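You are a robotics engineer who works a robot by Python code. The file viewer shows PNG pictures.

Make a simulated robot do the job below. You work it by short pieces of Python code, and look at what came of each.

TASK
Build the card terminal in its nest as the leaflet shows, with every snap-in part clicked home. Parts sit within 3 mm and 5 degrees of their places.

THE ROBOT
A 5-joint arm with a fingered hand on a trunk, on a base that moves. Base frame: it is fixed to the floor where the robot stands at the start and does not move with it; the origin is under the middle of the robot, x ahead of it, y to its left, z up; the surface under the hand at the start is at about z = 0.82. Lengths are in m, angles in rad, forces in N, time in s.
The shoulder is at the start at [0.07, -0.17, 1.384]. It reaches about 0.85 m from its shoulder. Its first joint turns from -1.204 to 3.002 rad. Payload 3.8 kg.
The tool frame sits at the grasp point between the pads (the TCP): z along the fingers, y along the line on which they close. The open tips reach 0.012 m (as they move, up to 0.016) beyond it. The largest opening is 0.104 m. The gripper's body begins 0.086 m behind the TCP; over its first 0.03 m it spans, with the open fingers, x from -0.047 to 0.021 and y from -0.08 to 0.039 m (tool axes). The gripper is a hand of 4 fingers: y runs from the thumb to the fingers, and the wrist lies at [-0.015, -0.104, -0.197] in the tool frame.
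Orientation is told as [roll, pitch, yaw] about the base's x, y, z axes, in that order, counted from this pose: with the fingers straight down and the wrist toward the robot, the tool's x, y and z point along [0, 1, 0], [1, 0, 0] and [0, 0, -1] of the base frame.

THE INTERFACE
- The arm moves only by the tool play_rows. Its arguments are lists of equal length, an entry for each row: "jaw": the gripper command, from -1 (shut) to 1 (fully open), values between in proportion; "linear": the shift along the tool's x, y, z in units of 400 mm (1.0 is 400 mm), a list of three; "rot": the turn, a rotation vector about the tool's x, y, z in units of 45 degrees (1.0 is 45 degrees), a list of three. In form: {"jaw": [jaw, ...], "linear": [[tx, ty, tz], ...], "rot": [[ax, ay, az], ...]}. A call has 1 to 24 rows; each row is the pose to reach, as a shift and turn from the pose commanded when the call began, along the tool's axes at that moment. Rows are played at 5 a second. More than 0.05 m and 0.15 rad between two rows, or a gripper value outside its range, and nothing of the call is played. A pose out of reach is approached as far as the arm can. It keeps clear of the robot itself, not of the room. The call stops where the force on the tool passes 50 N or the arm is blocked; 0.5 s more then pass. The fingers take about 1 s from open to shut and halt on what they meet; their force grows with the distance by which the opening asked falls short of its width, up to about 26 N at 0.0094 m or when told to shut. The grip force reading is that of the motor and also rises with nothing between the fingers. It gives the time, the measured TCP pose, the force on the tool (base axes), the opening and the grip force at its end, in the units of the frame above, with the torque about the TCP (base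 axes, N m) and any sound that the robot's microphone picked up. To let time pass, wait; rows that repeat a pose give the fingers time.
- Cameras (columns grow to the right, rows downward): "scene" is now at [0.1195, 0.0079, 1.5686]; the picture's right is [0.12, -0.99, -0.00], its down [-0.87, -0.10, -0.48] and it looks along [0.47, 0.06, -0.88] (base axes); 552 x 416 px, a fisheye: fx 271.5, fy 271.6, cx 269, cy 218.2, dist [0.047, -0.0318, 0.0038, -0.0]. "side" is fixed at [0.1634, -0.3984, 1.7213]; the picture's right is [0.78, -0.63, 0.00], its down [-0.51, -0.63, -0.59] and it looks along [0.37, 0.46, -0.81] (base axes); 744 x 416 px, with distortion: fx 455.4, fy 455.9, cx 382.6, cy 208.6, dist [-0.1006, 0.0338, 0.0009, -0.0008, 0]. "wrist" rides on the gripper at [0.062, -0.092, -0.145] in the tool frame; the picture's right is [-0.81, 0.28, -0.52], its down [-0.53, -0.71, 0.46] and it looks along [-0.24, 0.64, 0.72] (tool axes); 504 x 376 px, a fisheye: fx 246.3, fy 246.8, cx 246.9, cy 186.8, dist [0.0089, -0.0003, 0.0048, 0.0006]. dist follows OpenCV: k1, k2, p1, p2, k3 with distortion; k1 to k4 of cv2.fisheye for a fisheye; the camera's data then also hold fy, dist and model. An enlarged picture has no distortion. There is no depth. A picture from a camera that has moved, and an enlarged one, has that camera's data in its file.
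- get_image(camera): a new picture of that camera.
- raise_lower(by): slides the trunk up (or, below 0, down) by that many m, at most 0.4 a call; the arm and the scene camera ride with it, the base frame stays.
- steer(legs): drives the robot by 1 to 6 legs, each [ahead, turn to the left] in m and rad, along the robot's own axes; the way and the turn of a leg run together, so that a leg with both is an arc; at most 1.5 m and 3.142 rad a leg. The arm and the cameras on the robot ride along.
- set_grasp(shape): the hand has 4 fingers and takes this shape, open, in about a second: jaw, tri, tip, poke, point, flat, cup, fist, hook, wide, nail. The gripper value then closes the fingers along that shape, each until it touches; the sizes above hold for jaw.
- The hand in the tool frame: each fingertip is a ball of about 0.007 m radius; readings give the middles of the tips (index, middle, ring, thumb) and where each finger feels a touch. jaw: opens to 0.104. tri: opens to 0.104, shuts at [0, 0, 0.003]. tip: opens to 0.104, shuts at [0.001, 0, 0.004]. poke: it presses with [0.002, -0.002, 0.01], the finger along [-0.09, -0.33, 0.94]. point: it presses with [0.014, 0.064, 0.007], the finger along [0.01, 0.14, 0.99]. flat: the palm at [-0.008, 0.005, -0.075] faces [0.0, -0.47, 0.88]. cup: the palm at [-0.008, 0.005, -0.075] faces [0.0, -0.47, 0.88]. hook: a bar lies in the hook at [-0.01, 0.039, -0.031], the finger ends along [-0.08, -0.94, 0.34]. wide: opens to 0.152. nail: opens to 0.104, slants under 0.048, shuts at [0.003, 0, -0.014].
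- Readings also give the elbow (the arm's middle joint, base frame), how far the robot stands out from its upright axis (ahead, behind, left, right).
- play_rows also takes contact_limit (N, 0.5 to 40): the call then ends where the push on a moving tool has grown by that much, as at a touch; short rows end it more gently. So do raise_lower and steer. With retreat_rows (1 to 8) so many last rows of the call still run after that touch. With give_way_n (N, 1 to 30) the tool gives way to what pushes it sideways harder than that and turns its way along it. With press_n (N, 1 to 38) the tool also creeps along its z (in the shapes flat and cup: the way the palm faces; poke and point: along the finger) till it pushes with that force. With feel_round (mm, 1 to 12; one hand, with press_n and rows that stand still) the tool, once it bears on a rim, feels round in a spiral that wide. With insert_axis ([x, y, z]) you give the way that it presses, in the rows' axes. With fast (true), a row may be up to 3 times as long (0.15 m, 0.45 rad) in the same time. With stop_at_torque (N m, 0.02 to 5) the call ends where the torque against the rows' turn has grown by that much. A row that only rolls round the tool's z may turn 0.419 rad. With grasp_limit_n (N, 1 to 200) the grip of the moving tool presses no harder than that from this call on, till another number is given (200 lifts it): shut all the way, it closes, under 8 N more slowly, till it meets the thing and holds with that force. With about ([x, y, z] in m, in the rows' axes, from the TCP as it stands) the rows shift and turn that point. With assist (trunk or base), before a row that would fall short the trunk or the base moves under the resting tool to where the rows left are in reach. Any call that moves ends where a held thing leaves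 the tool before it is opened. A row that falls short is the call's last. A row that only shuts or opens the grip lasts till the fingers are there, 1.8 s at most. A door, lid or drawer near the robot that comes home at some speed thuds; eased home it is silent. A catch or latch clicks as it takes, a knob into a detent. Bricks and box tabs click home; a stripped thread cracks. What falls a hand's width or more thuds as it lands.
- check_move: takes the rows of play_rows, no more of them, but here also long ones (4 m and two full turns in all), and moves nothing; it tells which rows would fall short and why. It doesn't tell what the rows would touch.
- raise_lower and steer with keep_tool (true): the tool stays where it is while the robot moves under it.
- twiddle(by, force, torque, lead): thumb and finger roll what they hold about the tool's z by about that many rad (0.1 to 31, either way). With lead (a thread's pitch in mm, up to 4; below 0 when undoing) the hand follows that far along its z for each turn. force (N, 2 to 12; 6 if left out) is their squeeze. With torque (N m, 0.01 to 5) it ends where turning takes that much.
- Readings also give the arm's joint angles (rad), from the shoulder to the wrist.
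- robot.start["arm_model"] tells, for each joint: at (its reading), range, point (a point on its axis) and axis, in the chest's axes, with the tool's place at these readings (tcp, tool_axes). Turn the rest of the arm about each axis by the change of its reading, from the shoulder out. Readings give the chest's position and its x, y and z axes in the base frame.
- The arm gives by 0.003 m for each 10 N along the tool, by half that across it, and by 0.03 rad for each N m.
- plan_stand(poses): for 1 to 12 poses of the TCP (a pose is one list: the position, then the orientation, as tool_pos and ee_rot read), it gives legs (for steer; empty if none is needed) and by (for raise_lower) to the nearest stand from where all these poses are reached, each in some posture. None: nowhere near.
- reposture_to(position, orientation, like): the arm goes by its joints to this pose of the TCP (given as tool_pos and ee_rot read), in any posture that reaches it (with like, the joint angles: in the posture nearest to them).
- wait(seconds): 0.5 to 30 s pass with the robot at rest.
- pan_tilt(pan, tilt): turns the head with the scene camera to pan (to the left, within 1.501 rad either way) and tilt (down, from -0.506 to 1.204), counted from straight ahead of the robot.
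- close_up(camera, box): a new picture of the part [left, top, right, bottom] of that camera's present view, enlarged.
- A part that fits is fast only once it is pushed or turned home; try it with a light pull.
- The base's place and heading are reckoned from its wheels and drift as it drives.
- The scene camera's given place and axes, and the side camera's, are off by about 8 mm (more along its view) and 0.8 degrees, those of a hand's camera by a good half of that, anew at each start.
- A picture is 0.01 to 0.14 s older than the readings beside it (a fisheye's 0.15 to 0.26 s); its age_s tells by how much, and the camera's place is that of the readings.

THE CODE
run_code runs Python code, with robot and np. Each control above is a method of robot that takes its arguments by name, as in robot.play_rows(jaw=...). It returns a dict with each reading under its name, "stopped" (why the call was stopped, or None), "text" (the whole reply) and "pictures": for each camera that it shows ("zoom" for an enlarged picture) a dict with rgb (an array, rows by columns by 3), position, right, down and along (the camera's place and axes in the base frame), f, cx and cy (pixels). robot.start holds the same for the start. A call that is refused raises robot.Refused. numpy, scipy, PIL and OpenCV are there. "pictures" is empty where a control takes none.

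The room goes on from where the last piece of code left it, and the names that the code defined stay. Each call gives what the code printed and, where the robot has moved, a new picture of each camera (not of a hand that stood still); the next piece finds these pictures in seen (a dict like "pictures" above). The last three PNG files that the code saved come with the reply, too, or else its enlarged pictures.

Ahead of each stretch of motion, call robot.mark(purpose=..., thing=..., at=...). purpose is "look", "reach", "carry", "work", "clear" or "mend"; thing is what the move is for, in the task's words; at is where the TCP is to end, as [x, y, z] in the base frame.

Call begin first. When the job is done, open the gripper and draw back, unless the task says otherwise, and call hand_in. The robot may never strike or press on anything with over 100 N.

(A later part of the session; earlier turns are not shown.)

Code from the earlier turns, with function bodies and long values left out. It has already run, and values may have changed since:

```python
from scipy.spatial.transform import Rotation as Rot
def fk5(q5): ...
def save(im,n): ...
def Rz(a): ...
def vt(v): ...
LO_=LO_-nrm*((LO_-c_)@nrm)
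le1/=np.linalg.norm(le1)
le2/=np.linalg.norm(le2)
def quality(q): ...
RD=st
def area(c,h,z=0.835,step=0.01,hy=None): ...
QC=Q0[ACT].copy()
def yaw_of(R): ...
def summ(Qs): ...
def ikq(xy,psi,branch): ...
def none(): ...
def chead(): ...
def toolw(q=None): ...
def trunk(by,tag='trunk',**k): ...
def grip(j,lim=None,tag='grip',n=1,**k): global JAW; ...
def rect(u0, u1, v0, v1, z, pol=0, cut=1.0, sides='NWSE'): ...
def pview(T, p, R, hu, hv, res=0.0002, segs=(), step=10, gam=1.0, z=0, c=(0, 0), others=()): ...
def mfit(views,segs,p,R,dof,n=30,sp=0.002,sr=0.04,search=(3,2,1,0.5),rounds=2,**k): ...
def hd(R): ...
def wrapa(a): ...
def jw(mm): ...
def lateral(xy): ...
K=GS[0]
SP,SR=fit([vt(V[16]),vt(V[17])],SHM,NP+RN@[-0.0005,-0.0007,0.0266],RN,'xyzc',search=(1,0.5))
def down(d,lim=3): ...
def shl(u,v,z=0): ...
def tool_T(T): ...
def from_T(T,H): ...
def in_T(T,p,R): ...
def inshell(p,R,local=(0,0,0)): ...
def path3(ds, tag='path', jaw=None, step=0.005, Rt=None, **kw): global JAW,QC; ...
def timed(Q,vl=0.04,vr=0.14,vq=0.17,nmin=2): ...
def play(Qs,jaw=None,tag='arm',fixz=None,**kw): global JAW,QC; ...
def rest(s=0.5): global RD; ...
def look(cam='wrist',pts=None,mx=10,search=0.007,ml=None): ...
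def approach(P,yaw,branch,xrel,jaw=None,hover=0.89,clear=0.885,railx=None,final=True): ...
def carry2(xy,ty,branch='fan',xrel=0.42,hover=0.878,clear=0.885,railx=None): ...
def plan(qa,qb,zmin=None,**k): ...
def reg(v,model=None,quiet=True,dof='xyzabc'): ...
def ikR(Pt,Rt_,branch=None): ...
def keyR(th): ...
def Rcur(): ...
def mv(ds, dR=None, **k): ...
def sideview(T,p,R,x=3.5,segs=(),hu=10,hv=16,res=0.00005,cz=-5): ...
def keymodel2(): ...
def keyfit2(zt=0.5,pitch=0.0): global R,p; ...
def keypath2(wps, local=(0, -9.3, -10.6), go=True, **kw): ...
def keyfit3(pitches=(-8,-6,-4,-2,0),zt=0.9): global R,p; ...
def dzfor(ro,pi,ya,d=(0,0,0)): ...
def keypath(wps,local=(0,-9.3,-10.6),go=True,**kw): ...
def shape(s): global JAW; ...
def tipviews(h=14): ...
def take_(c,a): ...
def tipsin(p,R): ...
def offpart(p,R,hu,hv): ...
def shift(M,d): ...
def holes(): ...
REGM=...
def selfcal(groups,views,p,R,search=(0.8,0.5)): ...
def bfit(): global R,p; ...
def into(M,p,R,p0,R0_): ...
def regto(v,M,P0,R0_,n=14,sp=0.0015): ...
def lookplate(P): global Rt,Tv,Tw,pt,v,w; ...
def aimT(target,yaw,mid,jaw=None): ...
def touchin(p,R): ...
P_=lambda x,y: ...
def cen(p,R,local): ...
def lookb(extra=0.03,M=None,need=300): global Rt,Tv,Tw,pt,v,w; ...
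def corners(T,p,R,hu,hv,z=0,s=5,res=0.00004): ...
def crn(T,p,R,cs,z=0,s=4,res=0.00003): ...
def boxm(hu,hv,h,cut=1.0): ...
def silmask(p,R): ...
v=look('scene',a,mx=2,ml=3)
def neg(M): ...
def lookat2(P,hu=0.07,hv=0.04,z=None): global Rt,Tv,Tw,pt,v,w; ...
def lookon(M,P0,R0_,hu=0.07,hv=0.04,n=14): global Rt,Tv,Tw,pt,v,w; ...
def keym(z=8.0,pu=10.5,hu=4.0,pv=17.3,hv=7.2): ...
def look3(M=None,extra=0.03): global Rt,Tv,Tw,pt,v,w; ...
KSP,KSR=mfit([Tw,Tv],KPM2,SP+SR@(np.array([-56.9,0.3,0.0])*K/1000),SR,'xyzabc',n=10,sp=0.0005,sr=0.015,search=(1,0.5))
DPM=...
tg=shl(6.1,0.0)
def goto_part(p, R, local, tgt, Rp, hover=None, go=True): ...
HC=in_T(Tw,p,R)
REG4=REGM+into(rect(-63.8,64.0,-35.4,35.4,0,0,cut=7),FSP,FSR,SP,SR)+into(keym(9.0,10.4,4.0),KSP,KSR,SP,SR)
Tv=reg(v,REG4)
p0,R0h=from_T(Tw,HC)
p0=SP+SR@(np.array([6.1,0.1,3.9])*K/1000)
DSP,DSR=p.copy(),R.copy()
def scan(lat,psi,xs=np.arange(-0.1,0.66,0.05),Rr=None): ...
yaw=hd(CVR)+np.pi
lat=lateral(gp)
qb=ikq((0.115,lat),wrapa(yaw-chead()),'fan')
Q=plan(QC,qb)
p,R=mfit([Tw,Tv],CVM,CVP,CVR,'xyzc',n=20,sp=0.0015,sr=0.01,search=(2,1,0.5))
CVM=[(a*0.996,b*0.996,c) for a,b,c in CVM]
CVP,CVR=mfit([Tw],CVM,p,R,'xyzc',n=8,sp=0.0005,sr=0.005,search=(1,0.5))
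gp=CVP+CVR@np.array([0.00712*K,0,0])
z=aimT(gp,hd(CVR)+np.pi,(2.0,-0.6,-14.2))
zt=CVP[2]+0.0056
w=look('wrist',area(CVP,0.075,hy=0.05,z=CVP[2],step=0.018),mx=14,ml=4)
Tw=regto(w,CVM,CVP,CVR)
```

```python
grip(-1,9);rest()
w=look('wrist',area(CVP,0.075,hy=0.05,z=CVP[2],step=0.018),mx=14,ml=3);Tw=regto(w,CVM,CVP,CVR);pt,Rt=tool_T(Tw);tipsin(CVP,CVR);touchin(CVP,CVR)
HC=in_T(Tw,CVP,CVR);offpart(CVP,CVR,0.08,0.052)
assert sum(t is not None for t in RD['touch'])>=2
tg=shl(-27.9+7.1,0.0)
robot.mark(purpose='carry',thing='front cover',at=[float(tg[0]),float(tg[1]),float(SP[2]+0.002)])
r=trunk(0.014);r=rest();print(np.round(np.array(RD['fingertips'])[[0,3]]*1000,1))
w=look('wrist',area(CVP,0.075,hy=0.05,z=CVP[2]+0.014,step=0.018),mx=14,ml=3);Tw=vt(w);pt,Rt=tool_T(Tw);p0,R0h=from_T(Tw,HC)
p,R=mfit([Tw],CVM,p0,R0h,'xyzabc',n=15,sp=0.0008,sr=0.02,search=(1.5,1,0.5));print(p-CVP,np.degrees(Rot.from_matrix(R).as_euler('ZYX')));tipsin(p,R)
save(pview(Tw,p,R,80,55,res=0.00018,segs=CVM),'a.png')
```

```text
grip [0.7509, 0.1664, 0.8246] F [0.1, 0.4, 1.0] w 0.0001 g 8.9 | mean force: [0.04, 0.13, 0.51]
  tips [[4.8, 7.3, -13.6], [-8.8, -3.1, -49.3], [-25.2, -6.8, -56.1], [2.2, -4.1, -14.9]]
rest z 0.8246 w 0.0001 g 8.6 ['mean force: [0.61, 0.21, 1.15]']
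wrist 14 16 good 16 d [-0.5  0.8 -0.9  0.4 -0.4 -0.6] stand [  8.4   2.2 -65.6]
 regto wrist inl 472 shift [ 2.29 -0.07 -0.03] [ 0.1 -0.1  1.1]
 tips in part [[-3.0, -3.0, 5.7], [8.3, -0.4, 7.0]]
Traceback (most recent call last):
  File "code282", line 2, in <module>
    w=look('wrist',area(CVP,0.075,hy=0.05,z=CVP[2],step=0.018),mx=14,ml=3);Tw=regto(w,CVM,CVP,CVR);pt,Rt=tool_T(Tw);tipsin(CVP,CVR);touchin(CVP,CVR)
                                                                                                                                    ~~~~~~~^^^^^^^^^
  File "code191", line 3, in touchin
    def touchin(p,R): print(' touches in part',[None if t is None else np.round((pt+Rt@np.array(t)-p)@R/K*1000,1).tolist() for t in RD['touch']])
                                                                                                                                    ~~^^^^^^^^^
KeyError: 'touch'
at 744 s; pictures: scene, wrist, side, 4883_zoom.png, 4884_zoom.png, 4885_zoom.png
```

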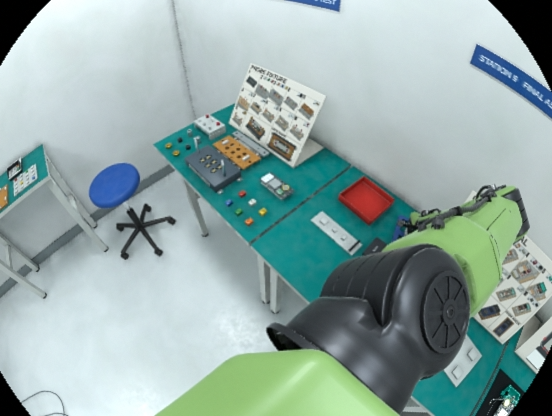

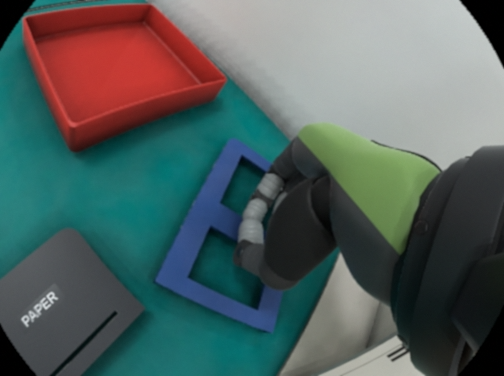

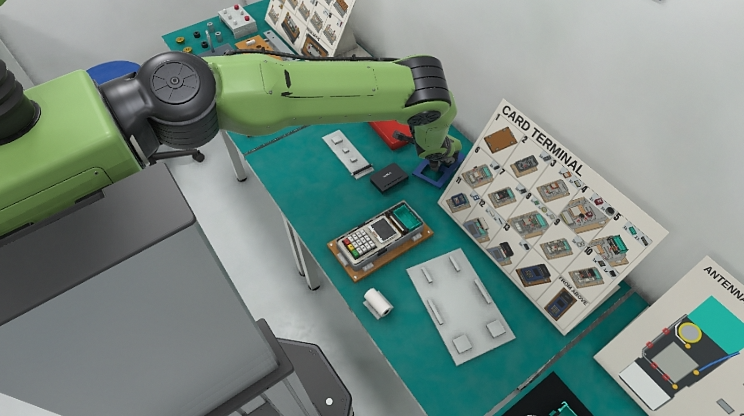

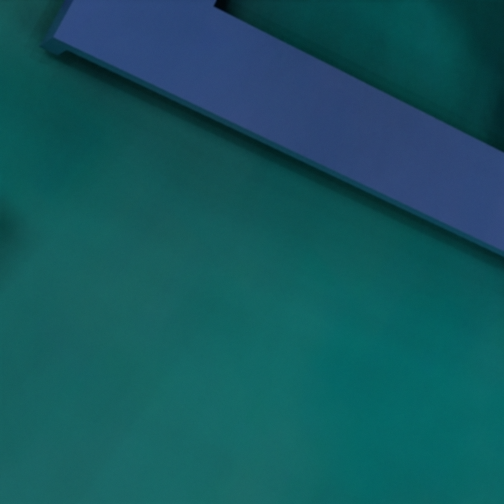

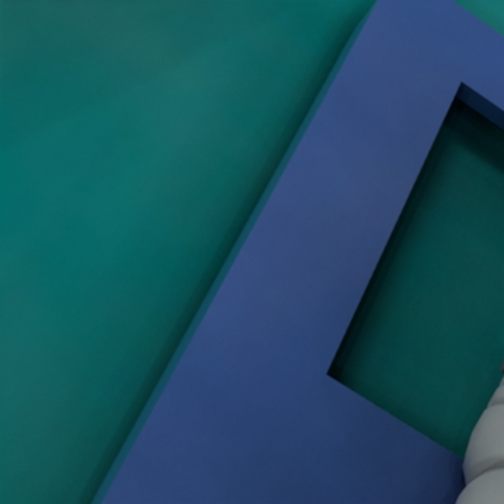

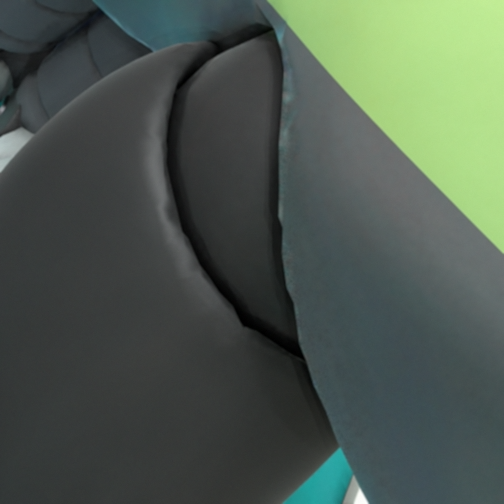

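```python
robot.mark(purpose='mend',thing='front cover',at=[float(x) for x in toolw()[0]])
du=CVR[:,0]
path3([du*0.001+[0,0,0.0015]],Rt=Rcur())
grip(jw(31));rest()
w=look('wrist',area(CVP,0.075,hy=0.05,z=CVP[2],step=0.018),mx=14,ml=4);Tw=vt(w);pt,Rt=tool_T(Tw)
CVP,CVR=mfit([Tw],CVM,CVP+du*0.0022,CVR,'xyzc',n=10,sp=0.0008,sr=0.005,search=(1.5,1,0.5));print(CVP);tipsin(CVP,CVR)
tp=(pt+np.array(RD['fingertips'])[[0,3]]@Rt.T-CVP)@CVR/K*1000;m=tp.mean(0);d=np.array([7.1-m[0],0.3-m[1],4.2-m[2]]);print(d)
path3([CVR@d/1000*[1,1,0.3],CVR@d/1000],Rt=Rcur(),contact_limit=3);rest()
w=look('wrist',area(CVP,0.075,hy=0.05,z=CVP[2],step=0.018),mx=14,ml=4);Tw=regto(w,CVM,CVP,CVR);pt,Rt=tool_T(Tw);tipsin(CVP,CVR)
save(pview(Tw,CVP,CVR,75,50,res=0.00018,segs=CVM),'a.png')
```

```text
tilt max 0.3 1 rows
path [0.7496, 0.1664, 0.8251] F [0.2, -0.4, -0.1] w 0.0001 g 8.9 
  dq [  6. -11.  -5.   6.  -5.] chest z 1.3475
grip [0.7497, 0.1663, 0.8253] F [0.1, -0.4, -0.6] w 0.0302 g 0.1 | mean force: [0.17, 0.03, 0.03]
  tips [[2.5, 23.1, -13.1], [-8.7, -4.4, -47.5], [-24.6, -6.8, -55.4], [2.2, -22.9, -14.5]]
rest z 0.8253 w 0.0306 g 0.0 ['mean force: [-0.4, 0.28, 0.03]']
wrist 15 17 good 17 d [ 0.   0.5 -0.3  0.  -0.  -0.1] stand [  7.5   1.9 -66.4]
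fit inl 442/734 moved mm/mrad [ 0.   -0.   -0.    0.    0.   -0.01] sd [0.05 0.03 0.08 0.69]
[0.7719 0.1224 0.8323]
 tips in part [[-16.9, -0.7, 6.4], [30.2, -1.0, 8.7]]
[ 0.4338  1.145  -3.3717]
tilt max 0.3 2 rows
path [0.7509, 0.1657, 0.8224] F [-0.2, 0.2, 0.0] w 0.0306 g 0.0 
  dq [ 1. -7. -5.  9. -2.] chest z 1.3475
rest z 0.8224 w 0.0306 g 0.1 ['mean force: [0.27, 0.23, 0.18]']
wrist 14 17 good 17 d [-0.6  0.3 -0.6 -0.1  0.1  0.1] stand [  7.5   2.8 -66. ]
 regto wrist inl 428 shift [ 0.74 -0.09  0.81] [ 0.   0.  -0.5]
 tips in part [[-17.2, 1.0, 2.8], [29.9, 0.9, 4.9]]
at 748 s; pictures: scene, wrist, side, a.png
```

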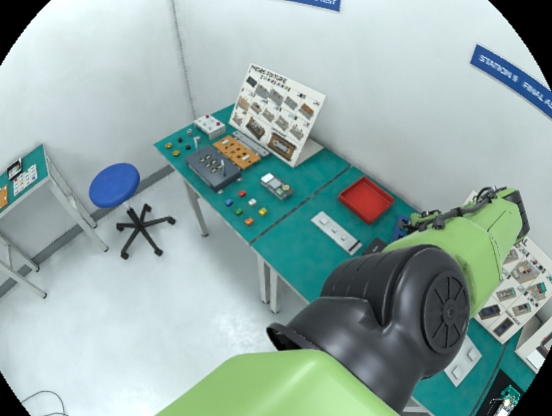

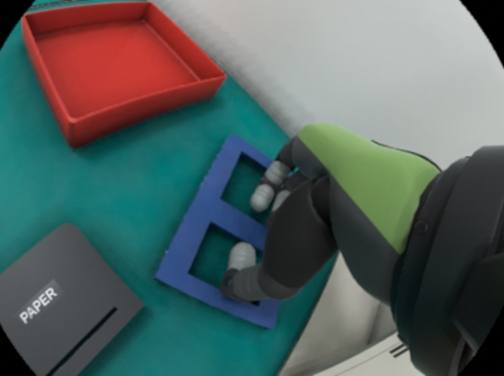

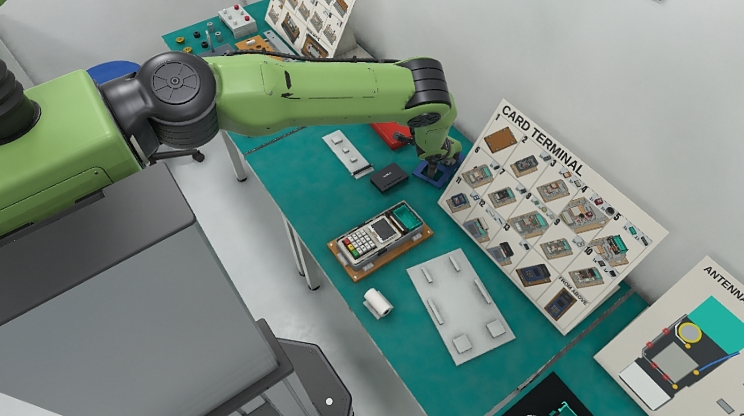

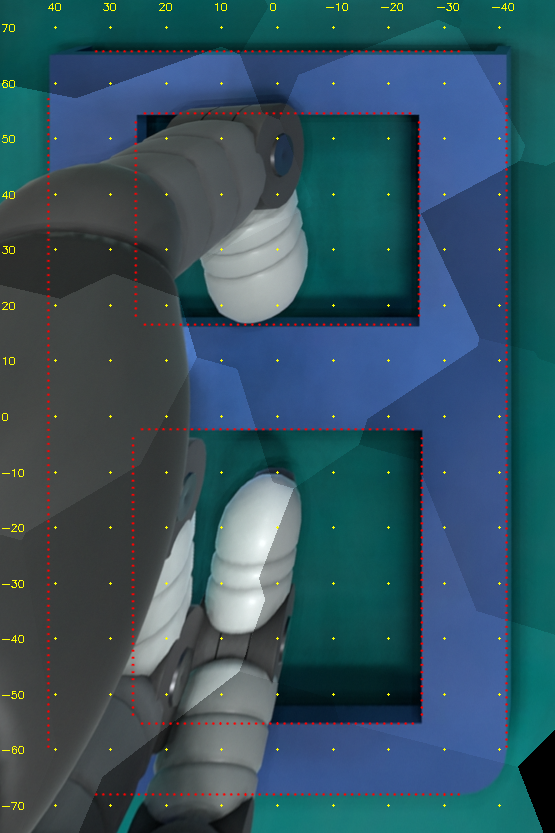

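```python
robot.mark(purpose='reach',thing='front cover',at=[float(x) for x in toolw()[0]])
grip(-1,9);rest()
w=look('wrist',area(CVP,0.075,hy=0.05,z=CVP[2],step=0.018),mx=14,ml=3);Tw=regto(w,CVM,CVP,CVR);pt,Rt=tool_T(Tw);tipsin(CVP,CVR)
ok=sum(t is not None for t in RD.get('touch',[]))>=2 and RD['gripper_width']>0.008
if ok:
    touchin(CVP,CVR);HC=in_T(Tw,CVP,CVR);offpart(CVP,CVR,0.08,0.052)
    tg=shl(-27.9+7.1,0.0)
    robot.mark(purpose='carry',thing='front cover',at=[float(tg[0]),float(tg[1]),float(SP[2]+0.002)])
    r=trunk(0.014);r=rest();print(np.round(np.array(RD['fingertips'])[[0,3]]*1000,1))
    w=look('wrist',area(CVP,0.075,hy=0.05,z=CVP[2]+0.014,step=0.018),mx=14,ml=3);Tw=vt(w);pt,Rt=tool_T(Tw);p0,R0h=from_T(Tw,HC)
    p,R=mfit([Tw],CVM,p0,R0h,'xyzabc',n=15,sp=0.0008,sr=0.02,search=(1.5,1,0.5));print(p-CVP,np.degrees(Rot.from_matrix(R).as_euler('ZYX')));tipsin(p,R)
    save(pview(Tw,p,R,80,55,res=0.00018,segs=CVM),'a.png')
else: none()
```

```text
grip [0.75, 0.1654, 0.8235] F [-1.3, -0.5, 2.7] w 0.0121 g 9.5 | mean force: [-0.04, -0.18, 0.96] | touch: [[-0.0007, 0.0079, -0.007], -, -, [-0.0008, -0.0117, -0.0064]]
  tips [[3.1, 13.2, -13.1], [-8.8, -4.6, -52.9], [-24.1, -7.0, -61.4], [3.1, -16.0, -13.7]]
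rest z 0.8235 w 0.0121 g 8.8 ['mean force: [-0.57, -0.42, 2.45]', 'touch: [[-0.0012, 0.0073, -0.007], -, -, [-0.0009, -0.0111, -0.0072]]']
wrist 15 17 good 17 d [ 0.6  0.2  0.3 -0.   0.   0. ] stand [  8.3   2.4 -66.4]
 regto wrist inl 421 shift [ 1.73 -0.12  0.3 ] [ 0.2 -0.3 -1.1]
 tips in part [[-8.1, 0.1, 4.0], [20.8, -0.0, 4.7]]
 touches in part [[-2.2, 4.3, -2.1], None, None, [16.0, 3.9, -1.8]]
trunk [0.7493, 0.1649, 0.8359] F [0.2, 0.0, -1.3] w 0.0117 g 9.1 | touch: [[-0.0014, 0.0082, -0.0072], -, -, [-0.001, -0.0113, -0.0074]]
  chest z 1.3585 moved 0.0119 dq [-11.   2.   0.   7.  14.]
rest z 0.8361 w 0.0117 g 8.8 ['mean force: [0.31, -0.07, -0.45]', 'touch: [[-0.0007, 0.0076, -0.0074], -, -, [-0.0009, -0.0105, -0.007]]']
[[  3.1  13.2 -13.1]
 [  3.1 -16.  -13.7]]
wrist 20 22 good 21 d [ 0.4  1.9 -0.9  0.1 -0.1 -0.1] stand [  8.5   1.9 -65.2]
fit inl 349/734 moved mm/mrad [ 0.    0.02 -0.09  5.54  3.33  0.5 ] sd [0.06 0.03 0.11 3.35 1.58 0.91]
[-0.0015 -0.0001  0.0134] [-165.5434   -0.3823    1.8236]
 tips in part [[-8.4, 0.4, 3.5], [20.5, 1.2, 4.1]]
at 751 s; pictures: scene, wrist, side, a.png
```

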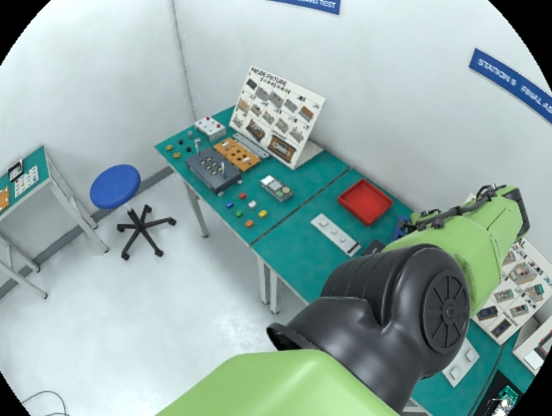

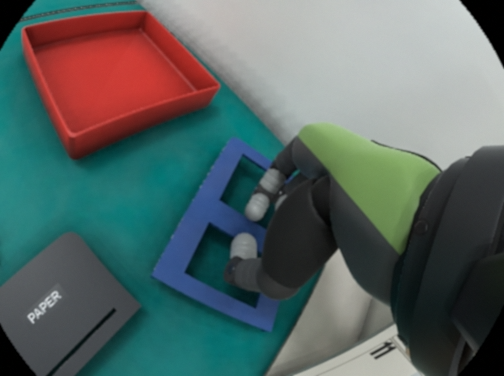

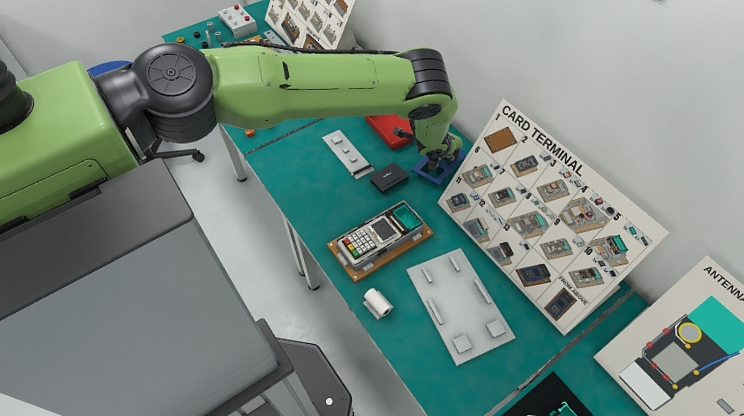

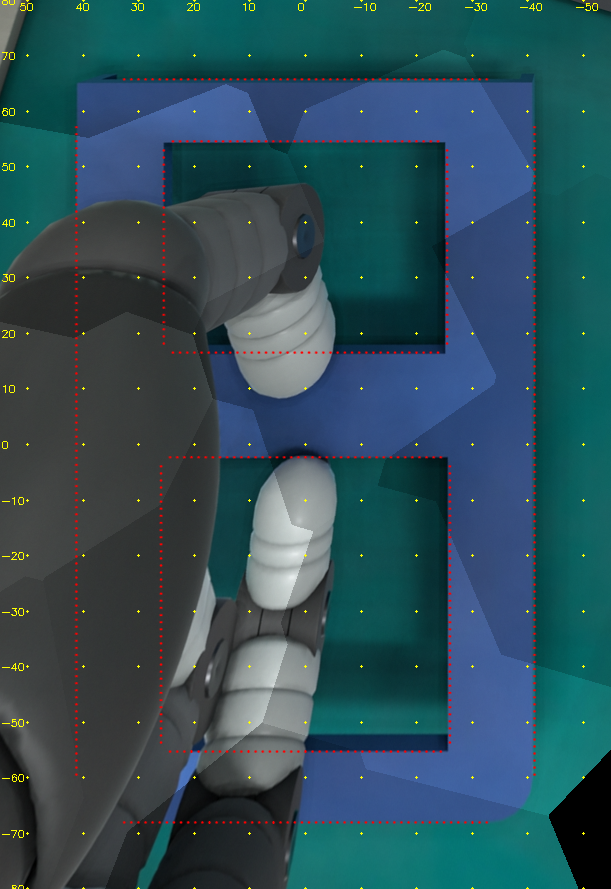

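```python
HC=in_T(Tw,p,R);dyaw=wrapa(hd(R)+np.pi-yaw_of(Rt));print('held yaw offset',np.degrees(dyaw))
ty=hd(SR)+np.pi-dyaw
trunk(0.03)
qb=ikq((0.415,lateral(tg)),wrapa(ty-chead()),'fan');Qs=timed(plan(QC,qb));summ(Qs)
play(Qs);rest()
assert sum(t is not None for t in RD.get('touch',[]))>=2
z_=toolw()[0][2];trunk(0.905-z_)
carry2(tg,ty,'fan',0.415,hover=0.885,clear=0.888)
REG5=REG4+into(DPM,DSP,DSR,SP,SR)
look3(REGM)
p0,R0h=from_T(Tw,HC);inshell(p0,R0h)
p,R=mfit([Tw,Tv],CVM,p0,R0h,'xyzabc',n=25,sp=0.001,sr=0.03,search=(2,1,0.5));inshell(p,R);tipsin(p,R)
save(np.hstack([pview(T,p,R,125,58,res=0.00022,segs=CVM,c=(25,0),others=[(REGM,SP,SR,(0,255,255))]) for T in (Tw,Tv)]),'a.png')
```

```text
held yaw offset -1.5707282851331978
trunk [0.7504, 0.1647, 0.8662] F [-0.2, 0.4, 0.5] w 0.0117 g 9.2 | touch: [[-0.0009, 0.0083, -0.0068], -, -, [-0.0013, -0.0108, -0.0072]]
  chest z 1.3875 moved 0.0290 dq [-30.  19.   7.   7.  37.]
23 rows; min [ 0.1246 -0.701  -0.521 ] max [ 0.415  -0.4279 -0.3306] tilt 0.4
arm [0.4717, 0.4621, 1.0556] F [-0.2, 0.7, -0.6] w 0.0116 g 9.2 | touch: [[-0.0018, 0.0083, -0.0069], -, -, [-0.0025, -0.0116, -0.0068]]
  dq [-4. -4. -1. -1. -6.] chest z 1.3907
rest z 1.0556 w 0.0116 g 8.9 ['mean force: [-0.47, 0.03, -0.84]', 'touch: [[-0.0013, 0.0081, -0.0081], -, -, [-0.0023, -0.0111, -0.0065]]']
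trunk [0.4704, 0.4625, 0.9021] F [-0.3, 0.2, -0.5] w 0.0116 g 9.4 | touch: [[-0.0008, 0.0079, -0.0069], -, -, [-0.0017, -0.0106, -0.0071]]
  chest z 1.2361 moved -0.1546 dq [-5. -6.  1. -7. -4.]
drive -0.386 turn -0.018 lat 0.002
steer [0.484, 0.0674, 0.9017] F [0.4, -1.3, 0.1] w 0.0116 g 9.1 | touch: [[-0.0009, 0.0077, -0.007], -, -, [-0.0014, -0.0113, -0.007]]
  odo [0.0583, -0.3495, 1.579] chest [0.0583, -0.3506, 1.2356] q [-1.052, 2.162, 0.0, 1.321, 0.0, 1.059, 0.752]
rest z 0.9019 w 0.0116 g 8.8 ['mean force: [-0.27, 0.1, -0.63]', 'touch: [[-0.0017, 0.0082, -0.0074], -, -, [-0.0018, -0.0109, -0.0075]]']
fix 108 95 101 good 87 stand [  9.8   8.4 -71.6] chest [ 0.0432 -0.3444  1.2359] heading 86.5
3 rows; min [ 0.4122 -0.4263 -0.3352] max [ 0.4141 -0.4231 -0.3321] tilt 0.0
goal rel [ 0.4122 -0.4231] psi 91.9 [-1.0536  2.1721  1.3378  1.0507  0.7442] z 0.901 zmin 0.901 slope [ 1.3992 -0.1692]
arm [0.4778, 0.0653, 0.8966] F [0.0, 0.3, -0.1] w 0.0116 g 8.5 | touch: [[-0.0007, 0.0081, -0.0068], -, -, [-0.0016, -0.0106, -0.0072]]
  dq [ -4.  -6.   6. -13.  -4.] chest z 1.2359
trunk [0.4782, 0.0645, 0.8808] F [0.0, -0.2, -0.2] w 0.0116 g 9.0 | touch: [[-0.0002, 0.0092, -0.007], -, -, [-0.0014, -0.01, -0.0064]]
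  chest z 1.2206 moved -0.0153 dq [ -4.  -6.   6. -11.  -4.]
rest z 0.8805 w 0.0116 g 9.1 ['mean force: [0.29, 0.26, -0.47]', 'touch: [[-0.0011, 0.0079, -0.0066], -, -, [-0.0019, -0.01, -0.0065]]']
scene 99 96 good 82 d [ 0.1  0.3 -0.2 -0.  -0.5 -0.7] stand [ 10.    8.9 -72. ]
wrist 4 3 good 2 d [-0.8  0.4  0.3 -0.2  1.   1.1] stand [ 10.    9.5 -72. ]
 regto wrist inl 488 shift [ 0.44  3.54 -1.53] [ 0.2 -0.3 -2.1]
 reg scene inl 456 shift [-0.59  0.49 -0.  ] [ 0.   0.  -2.2]
 tips in shell [[-33.4, -7.5, 36.0], [-4.9, -6.8, 38.9]] tool yaw -178.64
 in shell [-25.65  -8.04  33.2 ] yaw -0.21 slope u,v 0.0 2.0 deg
fit inl 833/1468 moved mm/mrad [ 0.01 -0.01  0.03  0.   -0.58 -0.06] sd [0.03 0.02 0.06 1.6  1.06 0.55]
 in shell [-26.27  -7.46  32.25] yaw 2.38 slope u,v 2.1 7.1 deg
 tips in part [[-7.0, 0.8, 3.9], [21.6, 0.5, 5.8]]
at 767 s; pictures: scene, wrist, side, a.png
```

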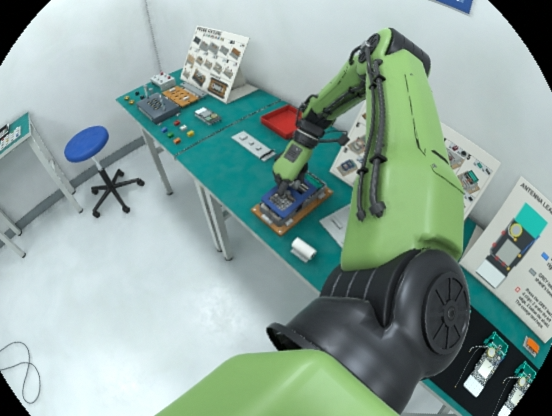

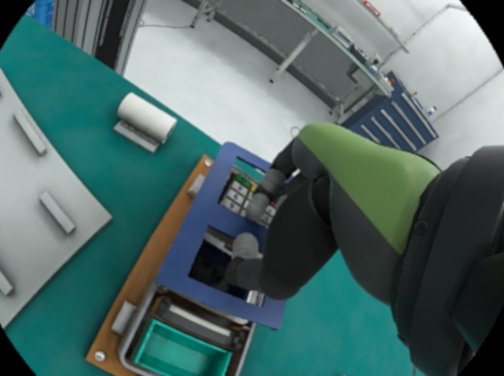

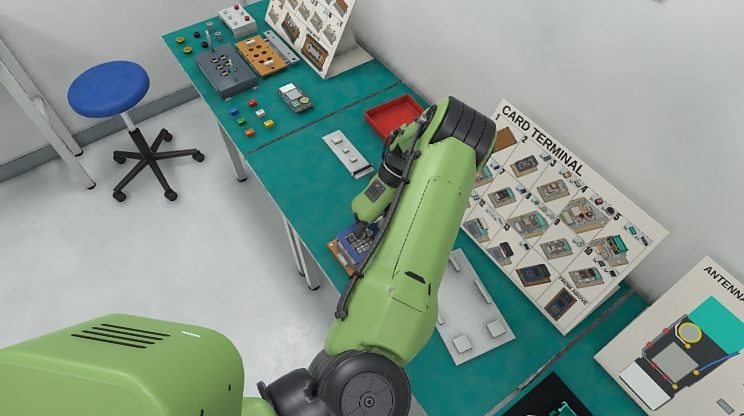

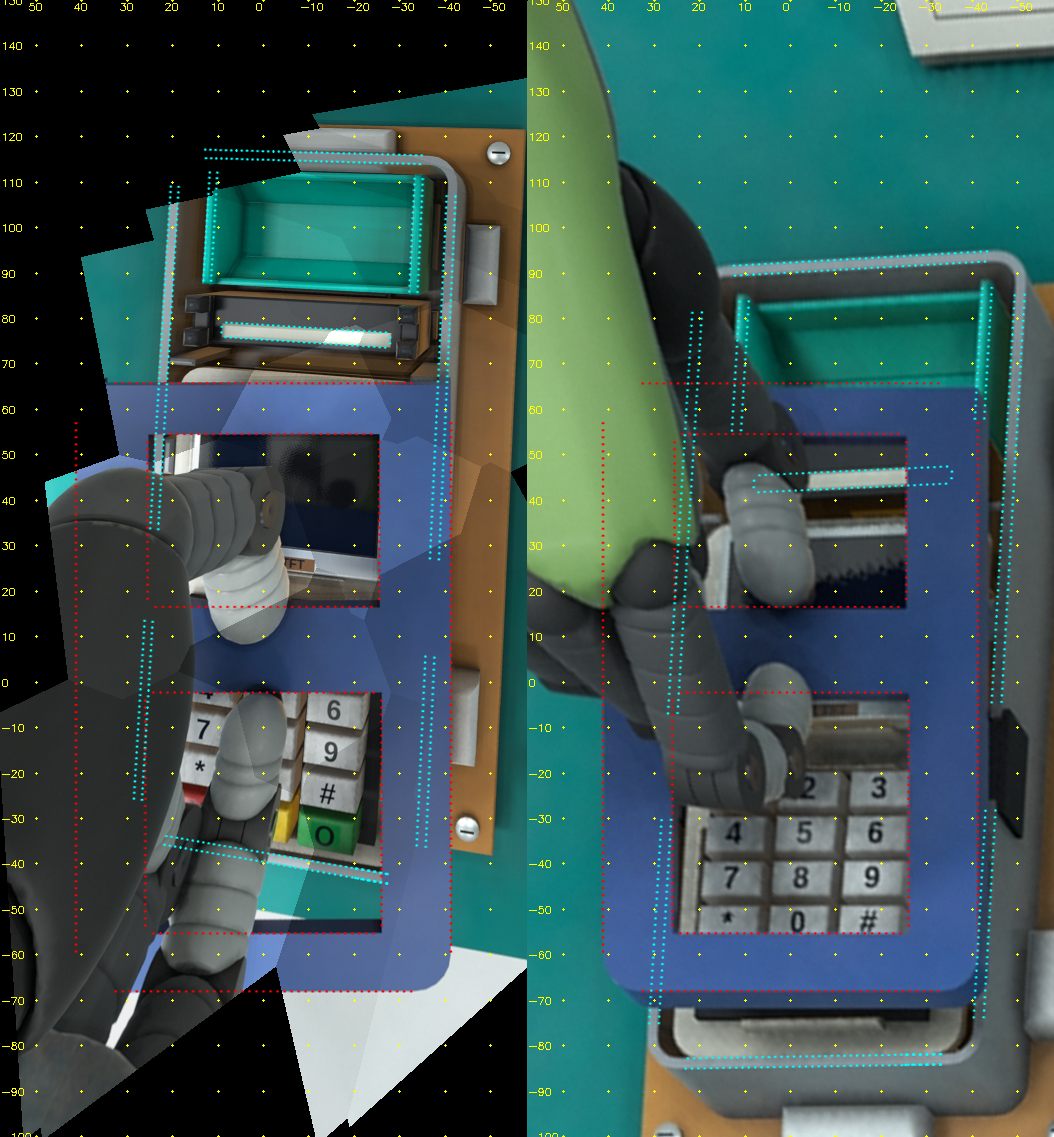

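```python
HC=in_T(Tw,p,R)
dz=goto_part(p,R,(0,0,0),(-28.05,0.05,19.0),SR,go=False)
Pw,Rw=toolw();D=SR@R.T;qb=ikR(Pw+(SP+SR@np.array([-28.05,0,19])*K/1000+D@(pt-p)-pt),D@Rw);print(qb,quality(qb));none()
```

```text
rows 4 z path [10.1 20.4 31.1 42.1] left above target 55.9
[-1.0234  2.2207  1.2518  1.2332  0.9038] (np.float64(0.09526408175329835), array([ 1.841 , -0.2268]), np.float64(0.12848266498512184))
at 767 s; pictures: none, as the robot has not moved
```

```python
dz=goto_part(p,R,(0,0,0),(-28.05,0.05,19.0),SR)
r=down(dz,2.5);rest();look3(REGM)
p0,R0h=from_T(Tw,HC);inshell(p0,R0h)
p,R=mfit([Tw,Tv],CVM,p0,R0h,'xyzabc',n=25,sp=0.001,sr=0.02,search=(2,1,0.5));inshell(p,R);tipsin(p,R)
save(np.hstack([pview(T,p,R,105,55,res=0.0002,segs=CVM,c=(25,0),others=[(REGM,SP,SR,(0,255,255))]) for T in (Tw,Tv)]),'a.png')
```

```text
rows 4 z path [10.1 20.4 31.1 42.1] left above target 55.9
path [0.4765, 0.0716, 0.924] F [-0.4, 0.3, -0.6] w 0.0116 g 8.9 | touch: [[-0.0012, 0.0084, -0.0066], -, -, [-0.0022, -0.0104, -0.0071]]
  dq [ -8.  -4.   3. -11.  -7.] chest z 1.2206
trunk [0.4768, 0.0706, 0.8653] F [-0.1, -0.6, -1.1] w 0.0116 g 9.2 | touch: [[-0.0013, 0.0088, -0.0071], -, -, [-0.0019, -0.0107, -0.0067]]
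  chest z 1.1651 moved -0.0555 dq [ -8.  -4.   3. -11.  -9.]
rest z 0.8651 w 0.0116 g 8.6 ['mean force: [-0.28, 0.06, -0.68]', 'touch: [[-0.0014, 0.0095, -0.0078], -, -, [-0.0023, -0.0096, -0.0073]]']
scene 107 106 good 95 d [ 1.1  0.2 -0.2 -0.  -0.6 -0.9] stand [  9.4   8.  -71.5]
wrist 4 3 good 2 d [-0.6  0.1 -0.2 -0.   1.2  1.1] stand [  9.4   8.6 -70.8]
 regto wrist inl 497 shift [ 0.25  2.84 -1.44] [ 0.1 -0.2  1.6]
 reg scene inl 398 shift [-0.71  0.48 -0.  ] [-0.  -0.  -1.2]
 tips in shell [[-34.6, 0.8, 22.3], [-6.1, 0.6, 24.1]] tool yaw 178.86
 in shell [-27.67   0.06  18.35] yaw 0.13 slope u,v 0.0 0.2 deg
fit inl 886/1468 moved mm/mrad [ 0.01  0.   -0.01 -0.04  0.21  0.04] sd [0.03 0.02 0.04 1.1  0.71 0.58]
 in shell [-27.75  -0.02  17.95] yaw 0.25 slope u,v -0.2 1.2 deg
 tips in part [[-6.9, 1.0, 4.3], [21.7, 0.6, 6.3]]
at 773 s; pictures: scene, wrist, side, a.png
```

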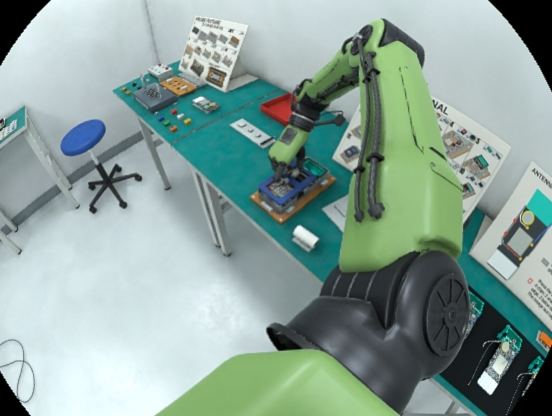

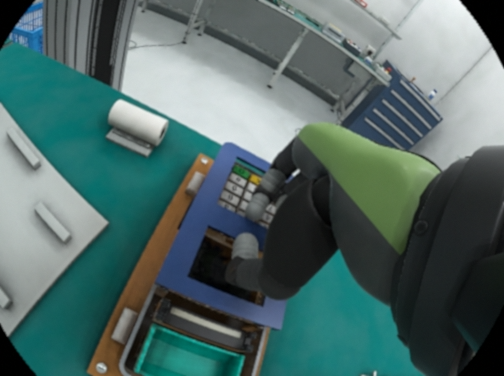

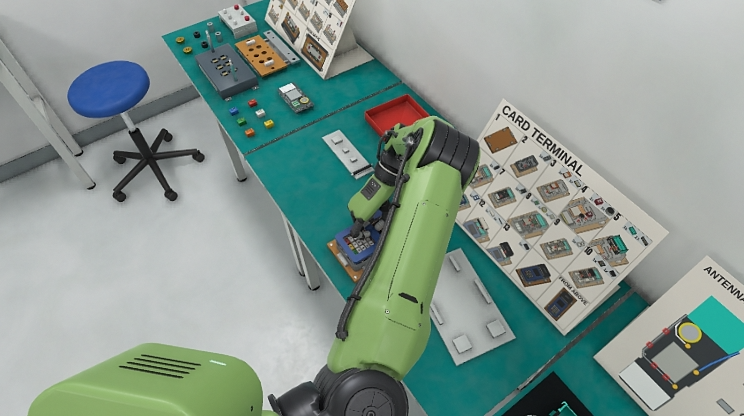

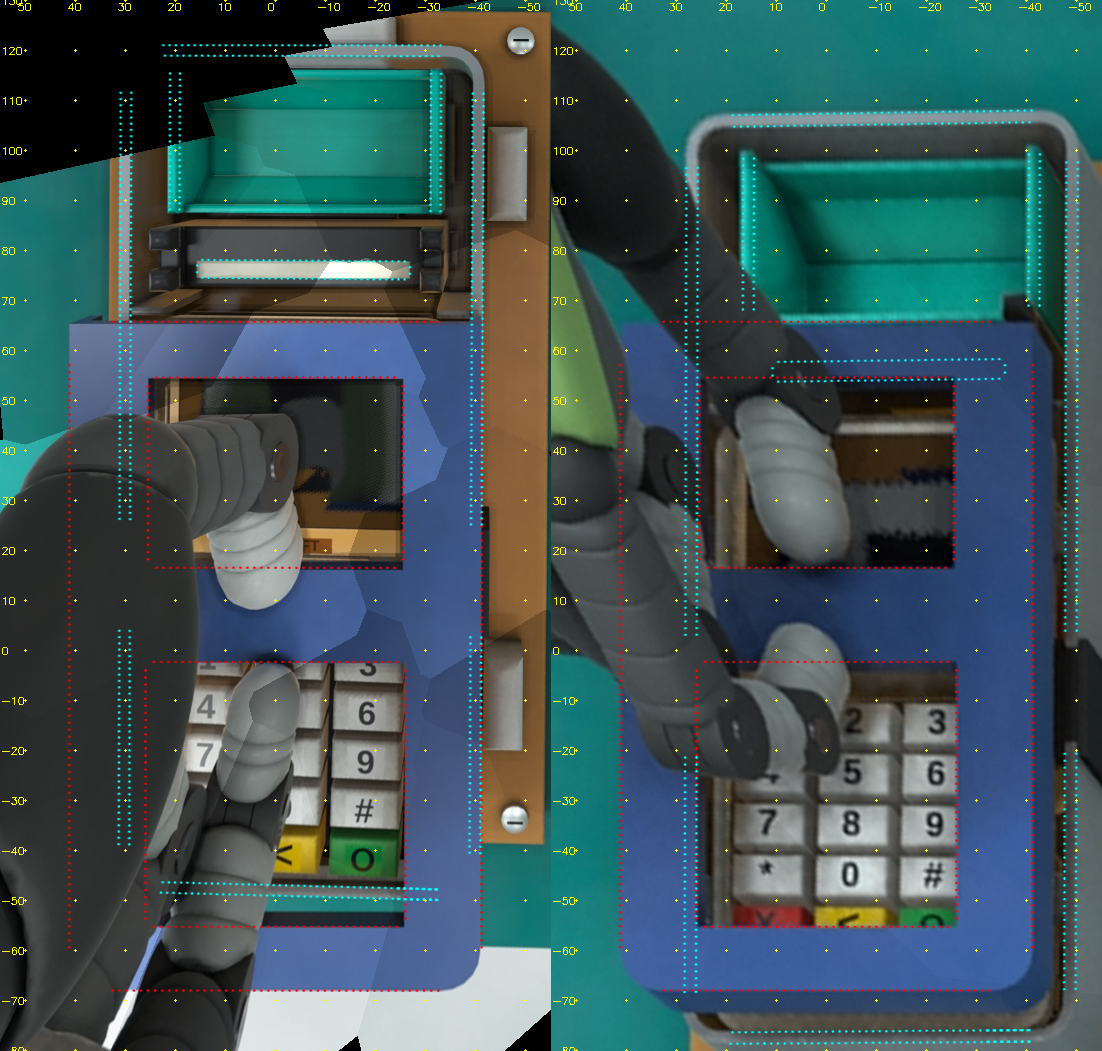

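```python
HC=in_T(Tw,p,R)
mv([(-0.3,0.0,-2.0)],dR=Rz(np.radians(-0.2)))
r=down(0.007,2.5);rest();look3(REGM)
p0,R0h=from_T(Tw,HC);inshell(p0,R0h)
p,R=mfit([Tw,Tv],CVM,p0,R0h,'xyzabc',n=25,sp=0.0008,sr=0.02,search=(1.5,1,0.5));inshell(p,R);tipsin(p,R);touchin(p,R)
save(np.hstack([pview(T,p,R,105,55,res=0.0002,segs=CVM,c=(25,0),others=[(REGM,SP,SR,(0,255,255))]) for T in (Tw,Tv)]),'a.png')
```

```text
tilt max 7.3 1 rows
path [0.4765, 0.0701, 0.8643] F [0.1, -0.5, 0.2] w 0.0116 g 8.7 | touch: [[-0.0004, 0.0094, -0.0073], -, -, [-0.0017, -0.0088, -0.0076]]
  dq [-10.  -5.   3.  -8. -11.] chest z 1.1652
trunk [0.4766, 0.0708, 0.8597] F [0.5, -0.2, 0.5] w 0.0118 g 8.9 | touch: [[-0.0011, 0.0088, -0.0073], -, -, [-0.0024, -0.0116, -0.0068]] | stopped: contact
  chest z 1.1601 moved -0.0051 dq [-10.  -5.   1.  -8. -11.]
rest z 0.8597 w 0.0118 g 8.7 ['mean force: [0.0, -0.18, 0.64]', 'touch: [[-0.0012, 0.009, -0.007], -, -, [-0.0022, -0.0119, -0.0078]]']
scene 111 109 good 96 d [ 0.8 -0.   0.  -0.  -0.7 -1. ] stand [  9.8   7.9 -71.3]
wrist 1 2 good 2 d [ 0.3  0.2 -0.   0.5 -0.4 -0.3] stand [  9.5   8.  -70.8]
 regto wrist inl 454 shift [0.18 0.54 0.49] [-0.   0.1  3. ]
 reg scene inl 294 shift [-0.46  1.08 -0.  ] [-0.   0.  -3.2]
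 tips in shell [[-34.9, 1.0, 14.8], [-6.1, 0.4, 16.1]] tool yaw 178.74
 in shell [-27.8   -0.16   9.85] yaw 0.14 slope u,v -0.2 1.1 deg
fit inl 747/1468 moved mm/mrad [ 0.   -0.    0.01  0.11 -0.2  -0.08] sd [0.04 0.03 0.05 1.28 0.99 0.71]
 in shell [-26.31  -0.05   8.63] yaw 0.03 slope u,v -0.5 1.1 deg
 tips in part [[-8.7, 1.1, 6.1], [20.1, 0.6, 7.6]]
 touches in part [[-5.0, 4.0, -0.4], None, None, [15.8, 4.6, -0.3]]
at 775 s; pictures: scene, wrist, side, a.png
```

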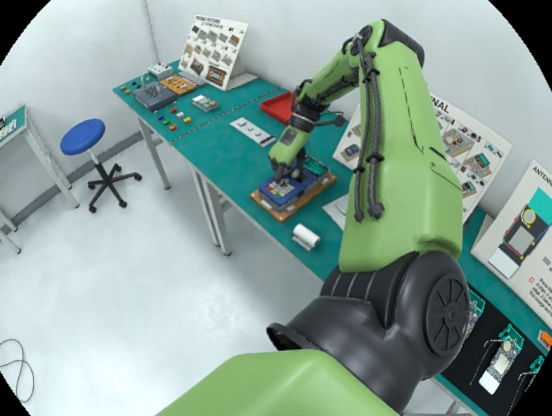

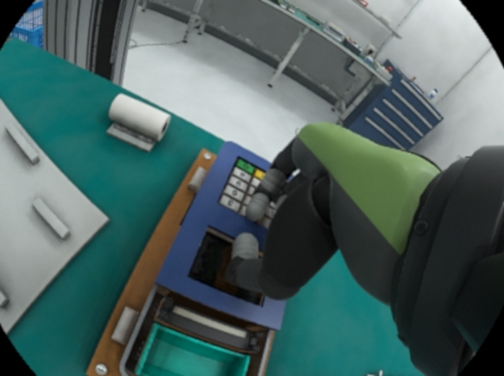

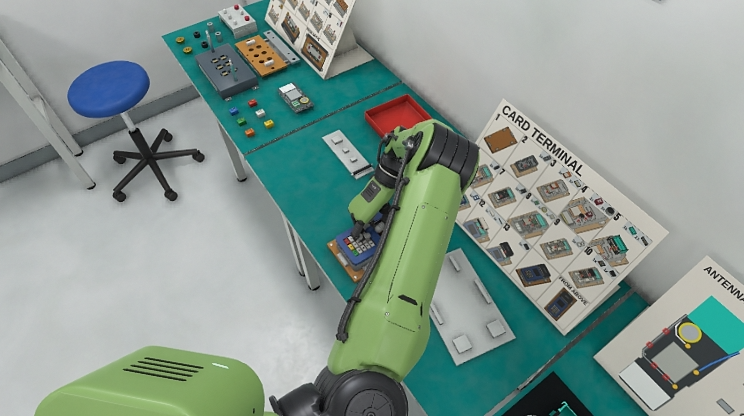

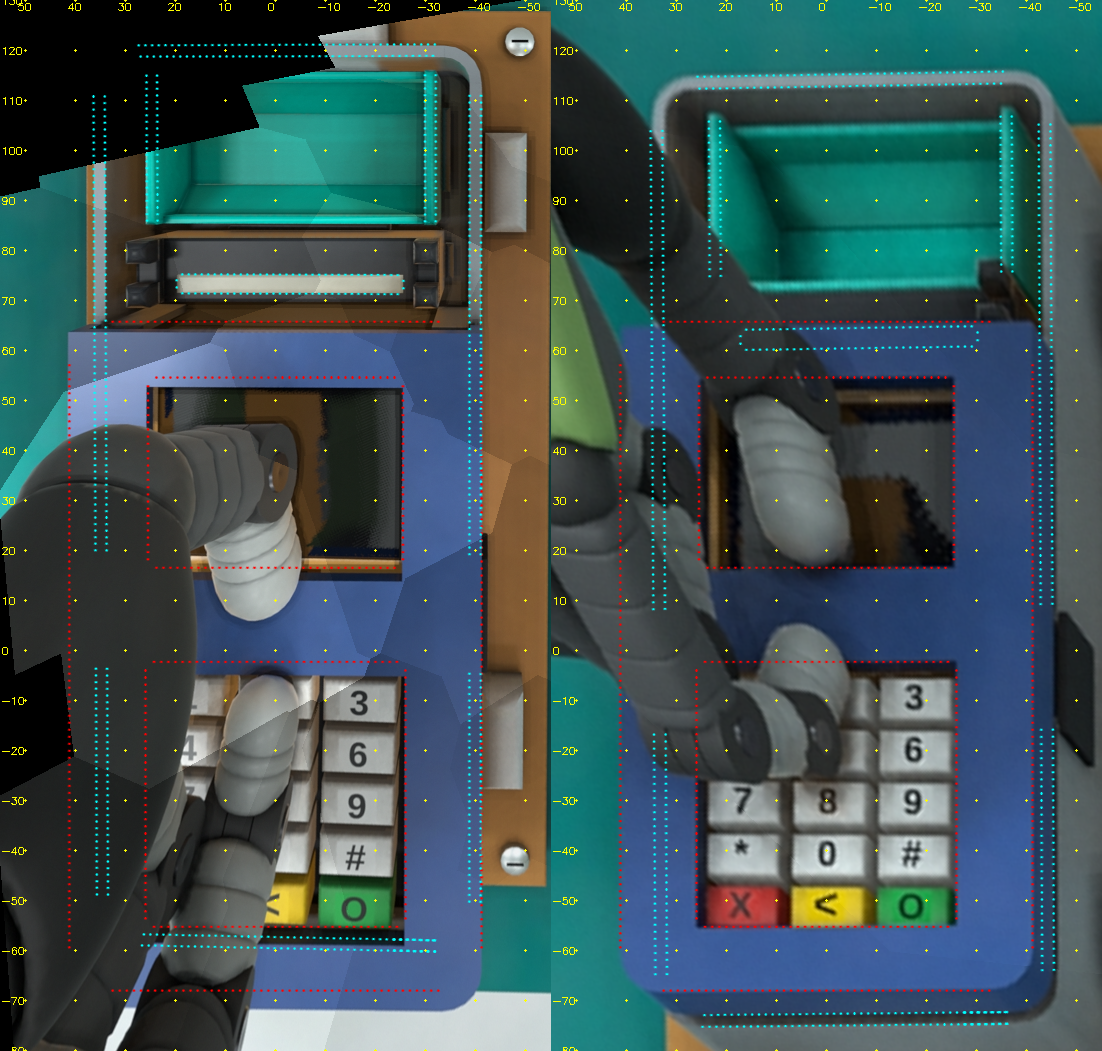

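```python
REG6=REGM+into(keym(9.0,10.4,4.0),KSP,KSR,SP,SR)
Tw=regto(w,REG6,SP,SR,n=60,sp=0.002);Tv=reg(v,REG6);pt,Rt=tool_T(Tw)
p0,R0h=from_T(Tw,HC);inshell(p0,R0h)
p,R=mfit([Tw,Tv],CVM,p0,R0h,'xyzabc',n=25,sp=0.0008,sr=0.02,search=(1.5,1,0.5));inshell(p,R);tipsin(p,R);touchin(p,R)
save(np.hstack([pview(T,p,R,105,55,res=0.0002,segs=CVM,c=(25,0),others=[(REG6,SP,SR,(0,255,255))]) for T in (Tw,Tv)]),'a.png')
```

```text
regto wrist inl 612 shift [ 0.2   1.07 -0.17] [ 0.2 -0.2 -2.4]
 reg scene inl 650 shift [-0.5   0.33 -0.  ] [ 0.   0.  -1.6]
 in shell [-27.81  -0.84  10.51] yaw 0.44 slope u,v -0.2 1.1 deg
fit inl 893/1468 moved mm/mrad [-0.01 -0.01  0.01 -0.1   0.44  0.22] sd [0.03 0.02 0.04 1.04 0.75 0.57]
 in shell [-27.99  -0.72  10.89] yaw 0.27 slope u,v -1.1 0.5 deg
 tips in part [[-7.0, 1.1, 4.4], [21.7, 0.5, 6.2]]
 touches in part [[-3.3, 4.0, -2.0], None, None, [17.4, 4.6, -1.6]]
at 775 s; pictures: a.png
```

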